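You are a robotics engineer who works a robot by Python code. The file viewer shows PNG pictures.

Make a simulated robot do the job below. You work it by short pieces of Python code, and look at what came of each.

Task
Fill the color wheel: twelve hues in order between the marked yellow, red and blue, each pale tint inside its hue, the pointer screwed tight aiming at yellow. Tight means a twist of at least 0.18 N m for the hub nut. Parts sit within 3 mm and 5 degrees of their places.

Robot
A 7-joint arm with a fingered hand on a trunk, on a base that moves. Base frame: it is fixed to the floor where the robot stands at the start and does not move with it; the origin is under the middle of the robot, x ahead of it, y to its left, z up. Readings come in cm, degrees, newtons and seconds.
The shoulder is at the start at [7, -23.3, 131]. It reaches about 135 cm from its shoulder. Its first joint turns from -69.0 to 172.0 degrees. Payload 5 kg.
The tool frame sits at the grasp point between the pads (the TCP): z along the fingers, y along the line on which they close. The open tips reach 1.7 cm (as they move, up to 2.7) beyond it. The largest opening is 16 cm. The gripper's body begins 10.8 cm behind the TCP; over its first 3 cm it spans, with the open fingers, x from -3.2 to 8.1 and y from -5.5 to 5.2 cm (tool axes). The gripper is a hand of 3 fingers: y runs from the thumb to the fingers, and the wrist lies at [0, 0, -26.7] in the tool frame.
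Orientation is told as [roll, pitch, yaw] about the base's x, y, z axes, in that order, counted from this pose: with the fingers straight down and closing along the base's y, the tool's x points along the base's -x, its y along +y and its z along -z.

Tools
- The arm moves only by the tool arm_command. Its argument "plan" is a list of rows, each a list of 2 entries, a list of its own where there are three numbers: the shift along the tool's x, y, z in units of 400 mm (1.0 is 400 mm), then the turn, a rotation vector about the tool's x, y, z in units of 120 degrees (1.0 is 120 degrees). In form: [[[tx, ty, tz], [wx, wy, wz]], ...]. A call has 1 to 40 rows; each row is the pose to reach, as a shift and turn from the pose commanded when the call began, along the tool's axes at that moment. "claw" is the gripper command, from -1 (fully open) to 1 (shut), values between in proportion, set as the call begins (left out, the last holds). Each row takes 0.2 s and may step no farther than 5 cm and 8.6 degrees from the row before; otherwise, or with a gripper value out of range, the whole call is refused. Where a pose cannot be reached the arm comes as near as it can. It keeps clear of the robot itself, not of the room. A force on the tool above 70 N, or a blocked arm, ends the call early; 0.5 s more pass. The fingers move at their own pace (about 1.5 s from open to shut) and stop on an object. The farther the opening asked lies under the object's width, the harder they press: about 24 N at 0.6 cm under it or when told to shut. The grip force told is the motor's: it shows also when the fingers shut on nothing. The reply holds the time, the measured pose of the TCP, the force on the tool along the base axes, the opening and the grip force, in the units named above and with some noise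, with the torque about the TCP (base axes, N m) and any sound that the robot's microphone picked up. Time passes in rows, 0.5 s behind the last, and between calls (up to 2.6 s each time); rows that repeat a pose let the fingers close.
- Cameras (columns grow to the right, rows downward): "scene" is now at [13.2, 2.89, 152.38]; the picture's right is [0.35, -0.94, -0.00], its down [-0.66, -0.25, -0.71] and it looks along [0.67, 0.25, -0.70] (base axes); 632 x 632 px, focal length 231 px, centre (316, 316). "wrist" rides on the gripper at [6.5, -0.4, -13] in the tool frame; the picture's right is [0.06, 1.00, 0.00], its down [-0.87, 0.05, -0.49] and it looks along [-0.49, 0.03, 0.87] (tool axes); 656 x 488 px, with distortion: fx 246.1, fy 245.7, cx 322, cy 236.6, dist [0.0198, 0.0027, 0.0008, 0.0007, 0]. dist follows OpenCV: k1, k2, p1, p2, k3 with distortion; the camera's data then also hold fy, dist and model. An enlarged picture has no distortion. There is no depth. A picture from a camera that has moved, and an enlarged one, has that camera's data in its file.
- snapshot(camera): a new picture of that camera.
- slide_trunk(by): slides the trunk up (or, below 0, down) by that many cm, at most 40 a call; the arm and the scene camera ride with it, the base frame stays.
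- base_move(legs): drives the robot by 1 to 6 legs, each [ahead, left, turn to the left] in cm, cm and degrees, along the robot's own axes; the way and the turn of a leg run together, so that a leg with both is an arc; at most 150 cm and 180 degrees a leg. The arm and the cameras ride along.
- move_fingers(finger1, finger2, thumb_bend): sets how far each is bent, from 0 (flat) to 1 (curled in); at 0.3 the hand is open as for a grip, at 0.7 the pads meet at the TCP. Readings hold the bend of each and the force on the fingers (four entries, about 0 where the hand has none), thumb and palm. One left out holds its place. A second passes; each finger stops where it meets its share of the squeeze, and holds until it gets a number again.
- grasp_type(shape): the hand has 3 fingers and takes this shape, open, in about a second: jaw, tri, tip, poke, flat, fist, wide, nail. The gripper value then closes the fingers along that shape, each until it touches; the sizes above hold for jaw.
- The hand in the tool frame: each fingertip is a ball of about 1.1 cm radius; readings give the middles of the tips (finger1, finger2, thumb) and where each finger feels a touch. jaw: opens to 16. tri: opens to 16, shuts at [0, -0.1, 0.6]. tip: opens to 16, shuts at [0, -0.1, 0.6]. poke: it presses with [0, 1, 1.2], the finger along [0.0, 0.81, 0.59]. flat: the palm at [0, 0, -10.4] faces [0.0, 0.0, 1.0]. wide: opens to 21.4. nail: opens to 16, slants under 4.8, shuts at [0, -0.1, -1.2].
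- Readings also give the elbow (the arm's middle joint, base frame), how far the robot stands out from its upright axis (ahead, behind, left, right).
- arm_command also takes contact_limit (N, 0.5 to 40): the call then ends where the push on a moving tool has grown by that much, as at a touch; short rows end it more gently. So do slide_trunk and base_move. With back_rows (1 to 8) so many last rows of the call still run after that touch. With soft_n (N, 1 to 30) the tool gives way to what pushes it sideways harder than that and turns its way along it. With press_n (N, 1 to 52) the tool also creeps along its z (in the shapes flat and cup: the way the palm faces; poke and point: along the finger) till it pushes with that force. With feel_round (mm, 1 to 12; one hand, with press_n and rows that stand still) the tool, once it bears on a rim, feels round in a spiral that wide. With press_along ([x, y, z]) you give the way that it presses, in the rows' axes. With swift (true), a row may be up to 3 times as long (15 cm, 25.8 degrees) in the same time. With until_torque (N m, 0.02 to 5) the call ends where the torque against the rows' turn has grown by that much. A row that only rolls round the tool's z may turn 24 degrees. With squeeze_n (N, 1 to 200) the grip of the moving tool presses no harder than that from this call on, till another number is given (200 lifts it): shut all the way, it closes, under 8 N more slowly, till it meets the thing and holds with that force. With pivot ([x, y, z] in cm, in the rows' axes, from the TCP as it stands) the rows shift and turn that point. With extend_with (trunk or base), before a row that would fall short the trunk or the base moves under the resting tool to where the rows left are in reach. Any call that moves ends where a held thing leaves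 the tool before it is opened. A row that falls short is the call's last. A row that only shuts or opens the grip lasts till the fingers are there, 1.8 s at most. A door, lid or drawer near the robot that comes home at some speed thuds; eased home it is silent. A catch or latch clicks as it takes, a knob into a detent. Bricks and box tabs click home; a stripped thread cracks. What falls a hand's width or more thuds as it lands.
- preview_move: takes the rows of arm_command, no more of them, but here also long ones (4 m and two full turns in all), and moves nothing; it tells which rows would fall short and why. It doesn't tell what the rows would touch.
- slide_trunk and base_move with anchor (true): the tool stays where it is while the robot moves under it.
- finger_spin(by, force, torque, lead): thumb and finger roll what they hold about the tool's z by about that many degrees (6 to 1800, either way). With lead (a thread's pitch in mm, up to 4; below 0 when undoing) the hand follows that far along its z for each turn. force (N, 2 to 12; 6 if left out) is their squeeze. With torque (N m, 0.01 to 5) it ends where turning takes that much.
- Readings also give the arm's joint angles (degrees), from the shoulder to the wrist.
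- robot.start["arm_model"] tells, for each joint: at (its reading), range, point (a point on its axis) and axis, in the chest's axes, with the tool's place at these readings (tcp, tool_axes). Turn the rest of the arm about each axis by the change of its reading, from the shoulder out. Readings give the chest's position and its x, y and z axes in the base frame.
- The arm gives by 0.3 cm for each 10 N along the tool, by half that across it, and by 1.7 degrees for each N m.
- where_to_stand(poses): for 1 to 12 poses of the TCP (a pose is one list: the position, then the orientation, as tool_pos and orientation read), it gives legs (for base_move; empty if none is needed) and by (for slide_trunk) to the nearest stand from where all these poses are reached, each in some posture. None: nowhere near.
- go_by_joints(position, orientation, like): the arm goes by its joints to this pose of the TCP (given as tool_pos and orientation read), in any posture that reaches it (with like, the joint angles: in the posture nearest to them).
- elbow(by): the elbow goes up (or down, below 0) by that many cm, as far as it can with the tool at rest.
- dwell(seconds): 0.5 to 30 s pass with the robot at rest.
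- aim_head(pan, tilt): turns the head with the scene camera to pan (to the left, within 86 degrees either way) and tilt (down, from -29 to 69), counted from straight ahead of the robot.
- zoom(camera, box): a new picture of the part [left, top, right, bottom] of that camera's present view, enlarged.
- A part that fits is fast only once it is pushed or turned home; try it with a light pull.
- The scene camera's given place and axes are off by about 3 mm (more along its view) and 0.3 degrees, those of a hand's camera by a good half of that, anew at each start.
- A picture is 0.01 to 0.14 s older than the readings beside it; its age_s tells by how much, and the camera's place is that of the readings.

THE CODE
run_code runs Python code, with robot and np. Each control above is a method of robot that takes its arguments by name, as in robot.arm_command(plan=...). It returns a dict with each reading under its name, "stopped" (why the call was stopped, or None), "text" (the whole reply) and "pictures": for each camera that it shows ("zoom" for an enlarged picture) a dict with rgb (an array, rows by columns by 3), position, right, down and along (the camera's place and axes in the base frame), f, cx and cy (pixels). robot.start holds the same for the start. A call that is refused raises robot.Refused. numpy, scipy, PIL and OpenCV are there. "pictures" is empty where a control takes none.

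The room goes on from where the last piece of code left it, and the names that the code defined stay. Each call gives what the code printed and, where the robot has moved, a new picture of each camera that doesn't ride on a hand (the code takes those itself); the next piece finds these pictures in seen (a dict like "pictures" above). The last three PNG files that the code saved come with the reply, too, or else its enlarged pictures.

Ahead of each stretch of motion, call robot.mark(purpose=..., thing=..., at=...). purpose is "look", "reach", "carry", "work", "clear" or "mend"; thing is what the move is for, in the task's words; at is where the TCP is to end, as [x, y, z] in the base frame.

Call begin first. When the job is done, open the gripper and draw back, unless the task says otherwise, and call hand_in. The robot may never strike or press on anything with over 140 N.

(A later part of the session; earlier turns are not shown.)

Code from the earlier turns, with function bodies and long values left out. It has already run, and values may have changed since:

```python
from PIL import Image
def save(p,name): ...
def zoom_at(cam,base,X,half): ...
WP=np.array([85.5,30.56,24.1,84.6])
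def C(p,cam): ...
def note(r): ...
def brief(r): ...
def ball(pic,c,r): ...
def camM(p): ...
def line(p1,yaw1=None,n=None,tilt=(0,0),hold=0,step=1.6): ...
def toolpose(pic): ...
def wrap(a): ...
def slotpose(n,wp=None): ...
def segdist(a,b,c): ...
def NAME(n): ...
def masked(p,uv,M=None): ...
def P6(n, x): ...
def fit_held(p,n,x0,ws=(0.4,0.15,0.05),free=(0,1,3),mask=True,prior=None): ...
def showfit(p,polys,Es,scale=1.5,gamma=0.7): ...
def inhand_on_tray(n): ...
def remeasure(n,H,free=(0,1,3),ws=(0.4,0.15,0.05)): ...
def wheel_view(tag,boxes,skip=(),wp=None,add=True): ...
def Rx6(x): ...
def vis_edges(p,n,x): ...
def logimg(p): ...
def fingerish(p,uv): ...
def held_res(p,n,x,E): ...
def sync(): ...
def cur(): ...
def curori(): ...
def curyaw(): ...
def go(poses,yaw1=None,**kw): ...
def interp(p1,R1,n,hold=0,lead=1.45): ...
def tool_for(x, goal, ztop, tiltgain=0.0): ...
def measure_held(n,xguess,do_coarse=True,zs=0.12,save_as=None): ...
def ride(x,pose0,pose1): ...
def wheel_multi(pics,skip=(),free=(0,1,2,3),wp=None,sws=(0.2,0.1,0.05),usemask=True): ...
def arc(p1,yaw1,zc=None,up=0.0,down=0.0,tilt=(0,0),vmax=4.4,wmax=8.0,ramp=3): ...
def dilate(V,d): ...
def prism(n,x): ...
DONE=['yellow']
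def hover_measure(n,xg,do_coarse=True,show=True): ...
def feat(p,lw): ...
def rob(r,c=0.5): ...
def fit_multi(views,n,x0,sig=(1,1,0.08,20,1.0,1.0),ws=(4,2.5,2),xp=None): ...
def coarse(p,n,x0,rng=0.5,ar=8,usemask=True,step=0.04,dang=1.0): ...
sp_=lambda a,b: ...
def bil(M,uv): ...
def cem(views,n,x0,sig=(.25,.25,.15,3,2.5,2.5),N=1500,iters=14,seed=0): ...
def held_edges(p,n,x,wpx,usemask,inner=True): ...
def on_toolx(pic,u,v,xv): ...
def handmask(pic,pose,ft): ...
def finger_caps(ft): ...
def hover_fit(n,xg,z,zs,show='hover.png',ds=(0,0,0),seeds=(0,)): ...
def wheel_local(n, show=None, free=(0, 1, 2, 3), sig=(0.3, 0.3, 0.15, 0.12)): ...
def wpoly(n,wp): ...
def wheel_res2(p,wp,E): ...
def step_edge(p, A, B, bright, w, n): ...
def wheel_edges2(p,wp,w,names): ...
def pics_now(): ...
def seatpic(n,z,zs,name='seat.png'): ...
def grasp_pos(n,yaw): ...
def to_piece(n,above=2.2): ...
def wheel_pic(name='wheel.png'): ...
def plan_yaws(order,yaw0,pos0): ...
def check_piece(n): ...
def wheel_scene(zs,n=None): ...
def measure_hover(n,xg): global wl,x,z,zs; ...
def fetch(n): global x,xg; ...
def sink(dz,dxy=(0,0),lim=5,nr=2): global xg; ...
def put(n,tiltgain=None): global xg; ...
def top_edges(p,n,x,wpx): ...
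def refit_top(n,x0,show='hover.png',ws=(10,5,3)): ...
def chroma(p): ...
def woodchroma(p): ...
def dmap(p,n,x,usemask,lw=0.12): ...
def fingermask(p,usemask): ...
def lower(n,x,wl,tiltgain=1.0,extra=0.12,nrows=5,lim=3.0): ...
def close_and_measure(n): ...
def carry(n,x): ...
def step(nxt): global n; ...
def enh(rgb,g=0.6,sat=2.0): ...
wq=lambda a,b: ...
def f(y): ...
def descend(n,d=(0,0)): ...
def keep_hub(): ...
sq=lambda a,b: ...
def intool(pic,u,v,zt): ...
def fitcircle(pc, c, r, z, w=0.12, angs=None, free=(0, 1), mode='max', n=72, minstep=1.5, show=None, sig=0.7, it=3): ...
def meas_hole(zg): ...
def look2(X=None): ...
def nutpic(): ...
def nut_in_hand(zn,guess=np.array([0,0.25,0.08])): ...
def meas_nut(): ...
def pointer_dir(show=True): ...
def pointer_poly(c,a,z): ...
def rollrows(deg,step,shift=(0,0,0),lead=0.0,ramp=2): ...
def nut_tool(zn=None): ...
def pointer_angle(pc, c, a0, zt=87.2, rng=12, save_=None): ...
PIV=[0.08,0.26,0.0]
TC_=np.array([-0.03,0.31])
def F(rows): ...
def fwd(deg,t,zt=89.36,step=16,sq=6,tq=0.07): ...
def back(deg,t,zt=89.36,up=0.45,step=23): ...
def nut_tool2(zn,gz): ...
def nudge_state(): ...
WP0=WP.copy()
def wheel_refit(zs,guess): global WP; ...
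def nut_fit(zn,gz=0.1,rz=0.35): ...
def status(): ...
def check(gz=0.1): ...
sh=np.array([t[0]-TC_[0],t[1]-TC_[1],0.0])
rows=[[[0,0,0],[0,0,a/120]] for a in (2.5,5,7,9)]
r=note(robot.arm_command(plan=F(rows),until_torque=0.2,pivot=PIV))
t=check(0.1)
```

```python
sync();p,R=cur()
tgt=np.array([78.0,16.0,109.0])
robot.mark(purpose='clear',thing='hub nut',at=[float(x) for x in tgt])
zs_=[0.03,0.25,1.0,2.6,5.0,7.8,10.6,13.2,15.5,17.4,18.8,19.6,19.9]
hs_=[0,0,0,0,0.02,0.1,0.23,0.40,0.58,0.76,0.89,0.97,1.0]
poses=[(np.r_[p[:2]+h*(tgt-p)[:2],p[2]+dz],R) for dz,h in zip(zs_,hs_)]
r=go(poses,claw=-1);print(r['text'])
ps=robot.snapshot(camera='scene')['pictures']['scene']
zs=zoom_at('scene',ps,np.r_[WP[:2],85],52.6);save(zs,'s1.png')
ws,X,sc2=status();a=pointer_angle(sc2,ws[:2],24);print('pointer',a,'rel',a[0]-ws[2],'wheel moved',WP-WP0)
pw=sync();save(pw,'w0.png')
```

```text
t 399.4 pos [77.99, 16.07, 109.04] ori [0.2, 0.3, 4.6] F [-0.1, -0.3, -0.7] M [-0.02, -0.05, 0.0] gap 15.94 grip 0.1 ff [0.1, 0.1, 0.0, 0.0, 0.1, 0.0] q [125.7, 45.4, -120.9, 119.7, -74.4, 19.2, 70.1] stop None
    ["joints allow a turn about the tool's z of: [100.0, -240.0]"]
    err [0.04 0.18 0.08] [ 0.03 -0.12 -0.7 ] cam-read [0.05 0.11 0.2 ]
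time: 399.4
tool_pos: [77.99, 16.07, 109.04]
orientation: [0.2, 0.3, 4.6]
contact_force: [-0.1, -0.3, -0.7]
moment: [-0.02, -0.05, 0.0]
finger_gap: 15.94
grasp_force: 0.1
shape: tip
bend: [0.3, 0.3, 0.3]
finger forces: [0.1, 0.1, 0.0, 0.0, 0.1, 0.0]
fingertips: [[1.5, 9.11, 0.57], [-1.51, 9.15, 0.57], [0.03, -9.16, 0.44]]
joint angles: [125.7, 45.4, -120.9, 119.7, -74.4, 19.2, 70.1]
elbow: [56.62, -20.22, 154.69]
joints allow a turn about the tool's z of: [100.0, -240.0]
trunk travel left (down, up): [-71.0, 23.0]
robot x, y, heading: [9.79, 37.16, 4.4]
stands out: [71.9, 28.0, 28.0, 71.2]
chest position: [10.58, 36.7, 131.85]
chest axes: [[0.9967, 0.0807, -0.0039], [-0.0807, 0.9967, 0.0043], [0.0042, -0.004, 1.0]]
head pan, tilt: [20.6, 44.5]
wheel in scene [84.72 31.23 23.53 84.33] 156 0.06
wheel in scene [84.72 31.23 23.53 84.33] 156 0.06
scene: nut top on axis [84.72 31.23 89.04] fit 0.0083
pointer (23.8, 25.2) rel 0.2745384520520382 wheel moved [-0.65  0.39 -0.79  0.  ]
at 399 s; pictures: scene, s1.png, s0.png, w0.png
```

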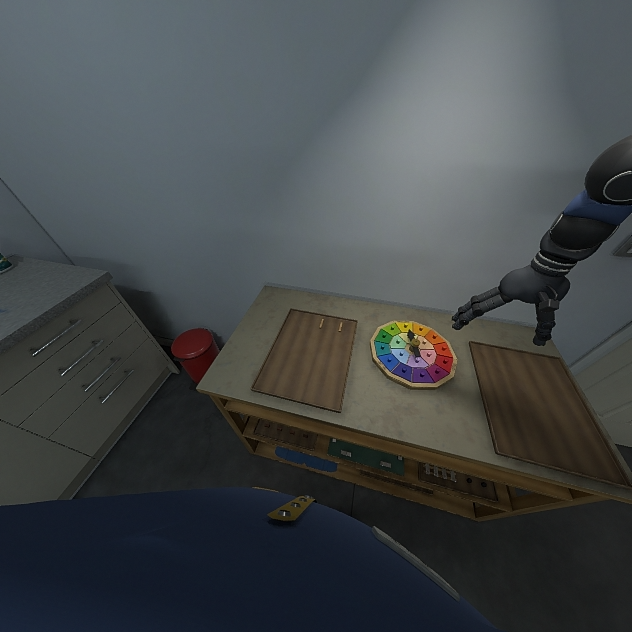

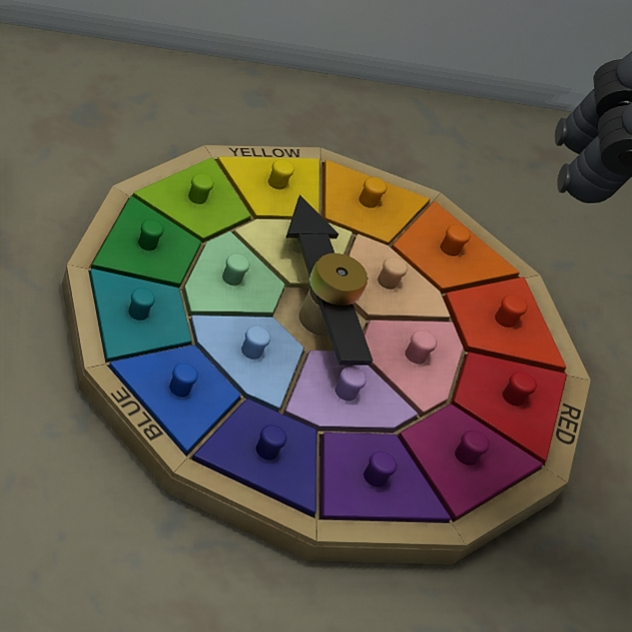

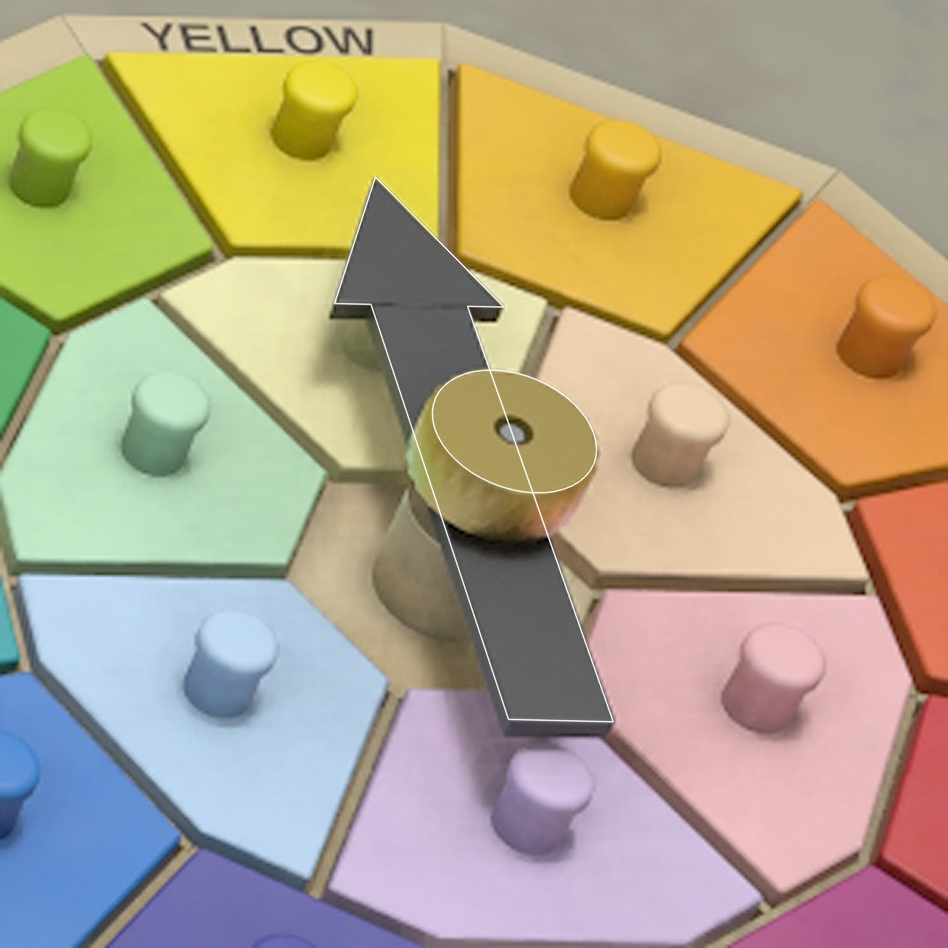

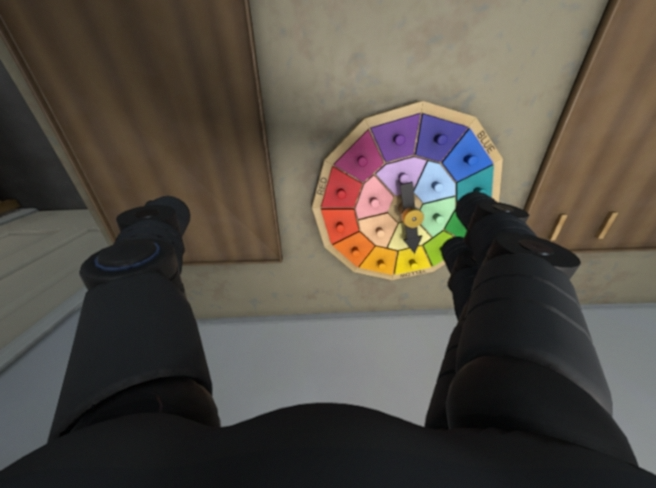

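```python
sc=C(zs,'scene')
polys=[]
for d in DONE:
    s=slotpose(d);polys.append(prism(d,np.array([*s[:2],WP[3]+.3,s[2],0,0]))[0])
Image.fromarray(showfit(sc,polys,[],1.7)).save('s1.png');print(len(DONE),slotpose(list(DONE)[0]),WP)
zw=zoom_at('wrist',pw,np.r_[WP[:2],85],125);wc=C(zw,'wrist')
Image.fromarray(showfit(wc,[],[],1.4,1.0)).save('w1.png')
```

```text
18 [94.81 35.63 23.53] [84.72 31.23 23.53 84.33]
at 399 s; pictures: s1.png, w1.png
```

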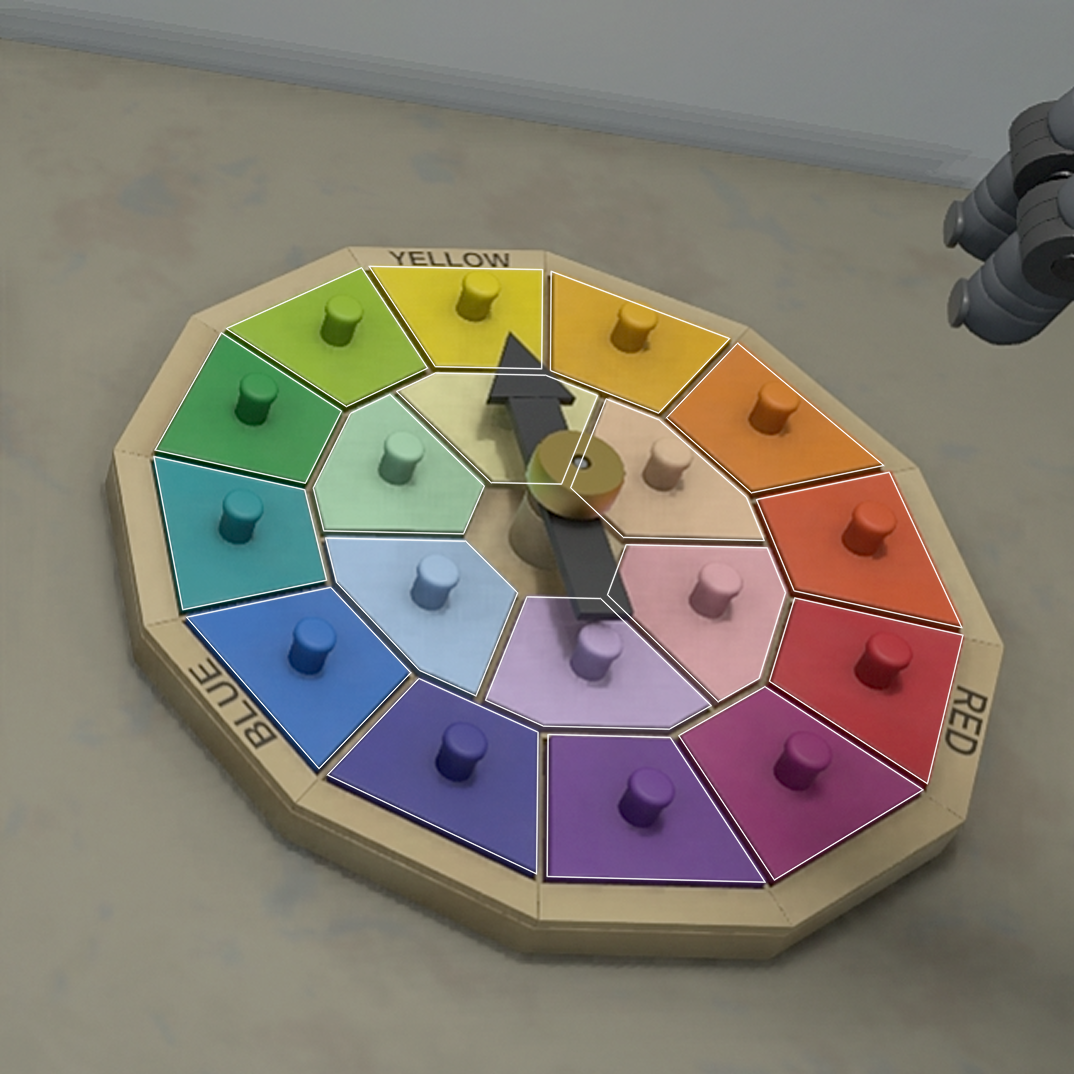

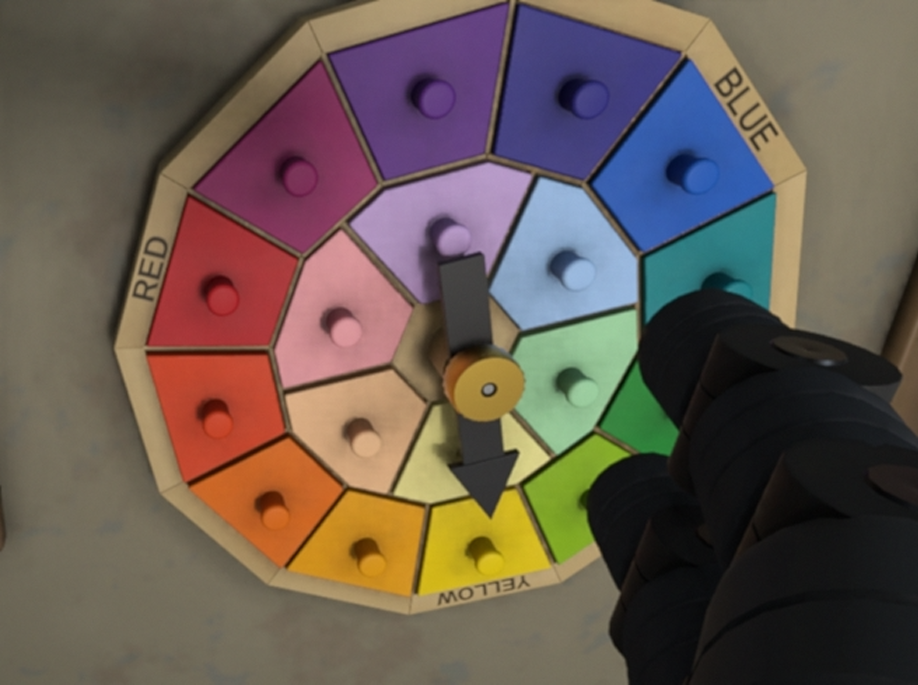

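Request:
hand_in()

```text
Handed in.
```

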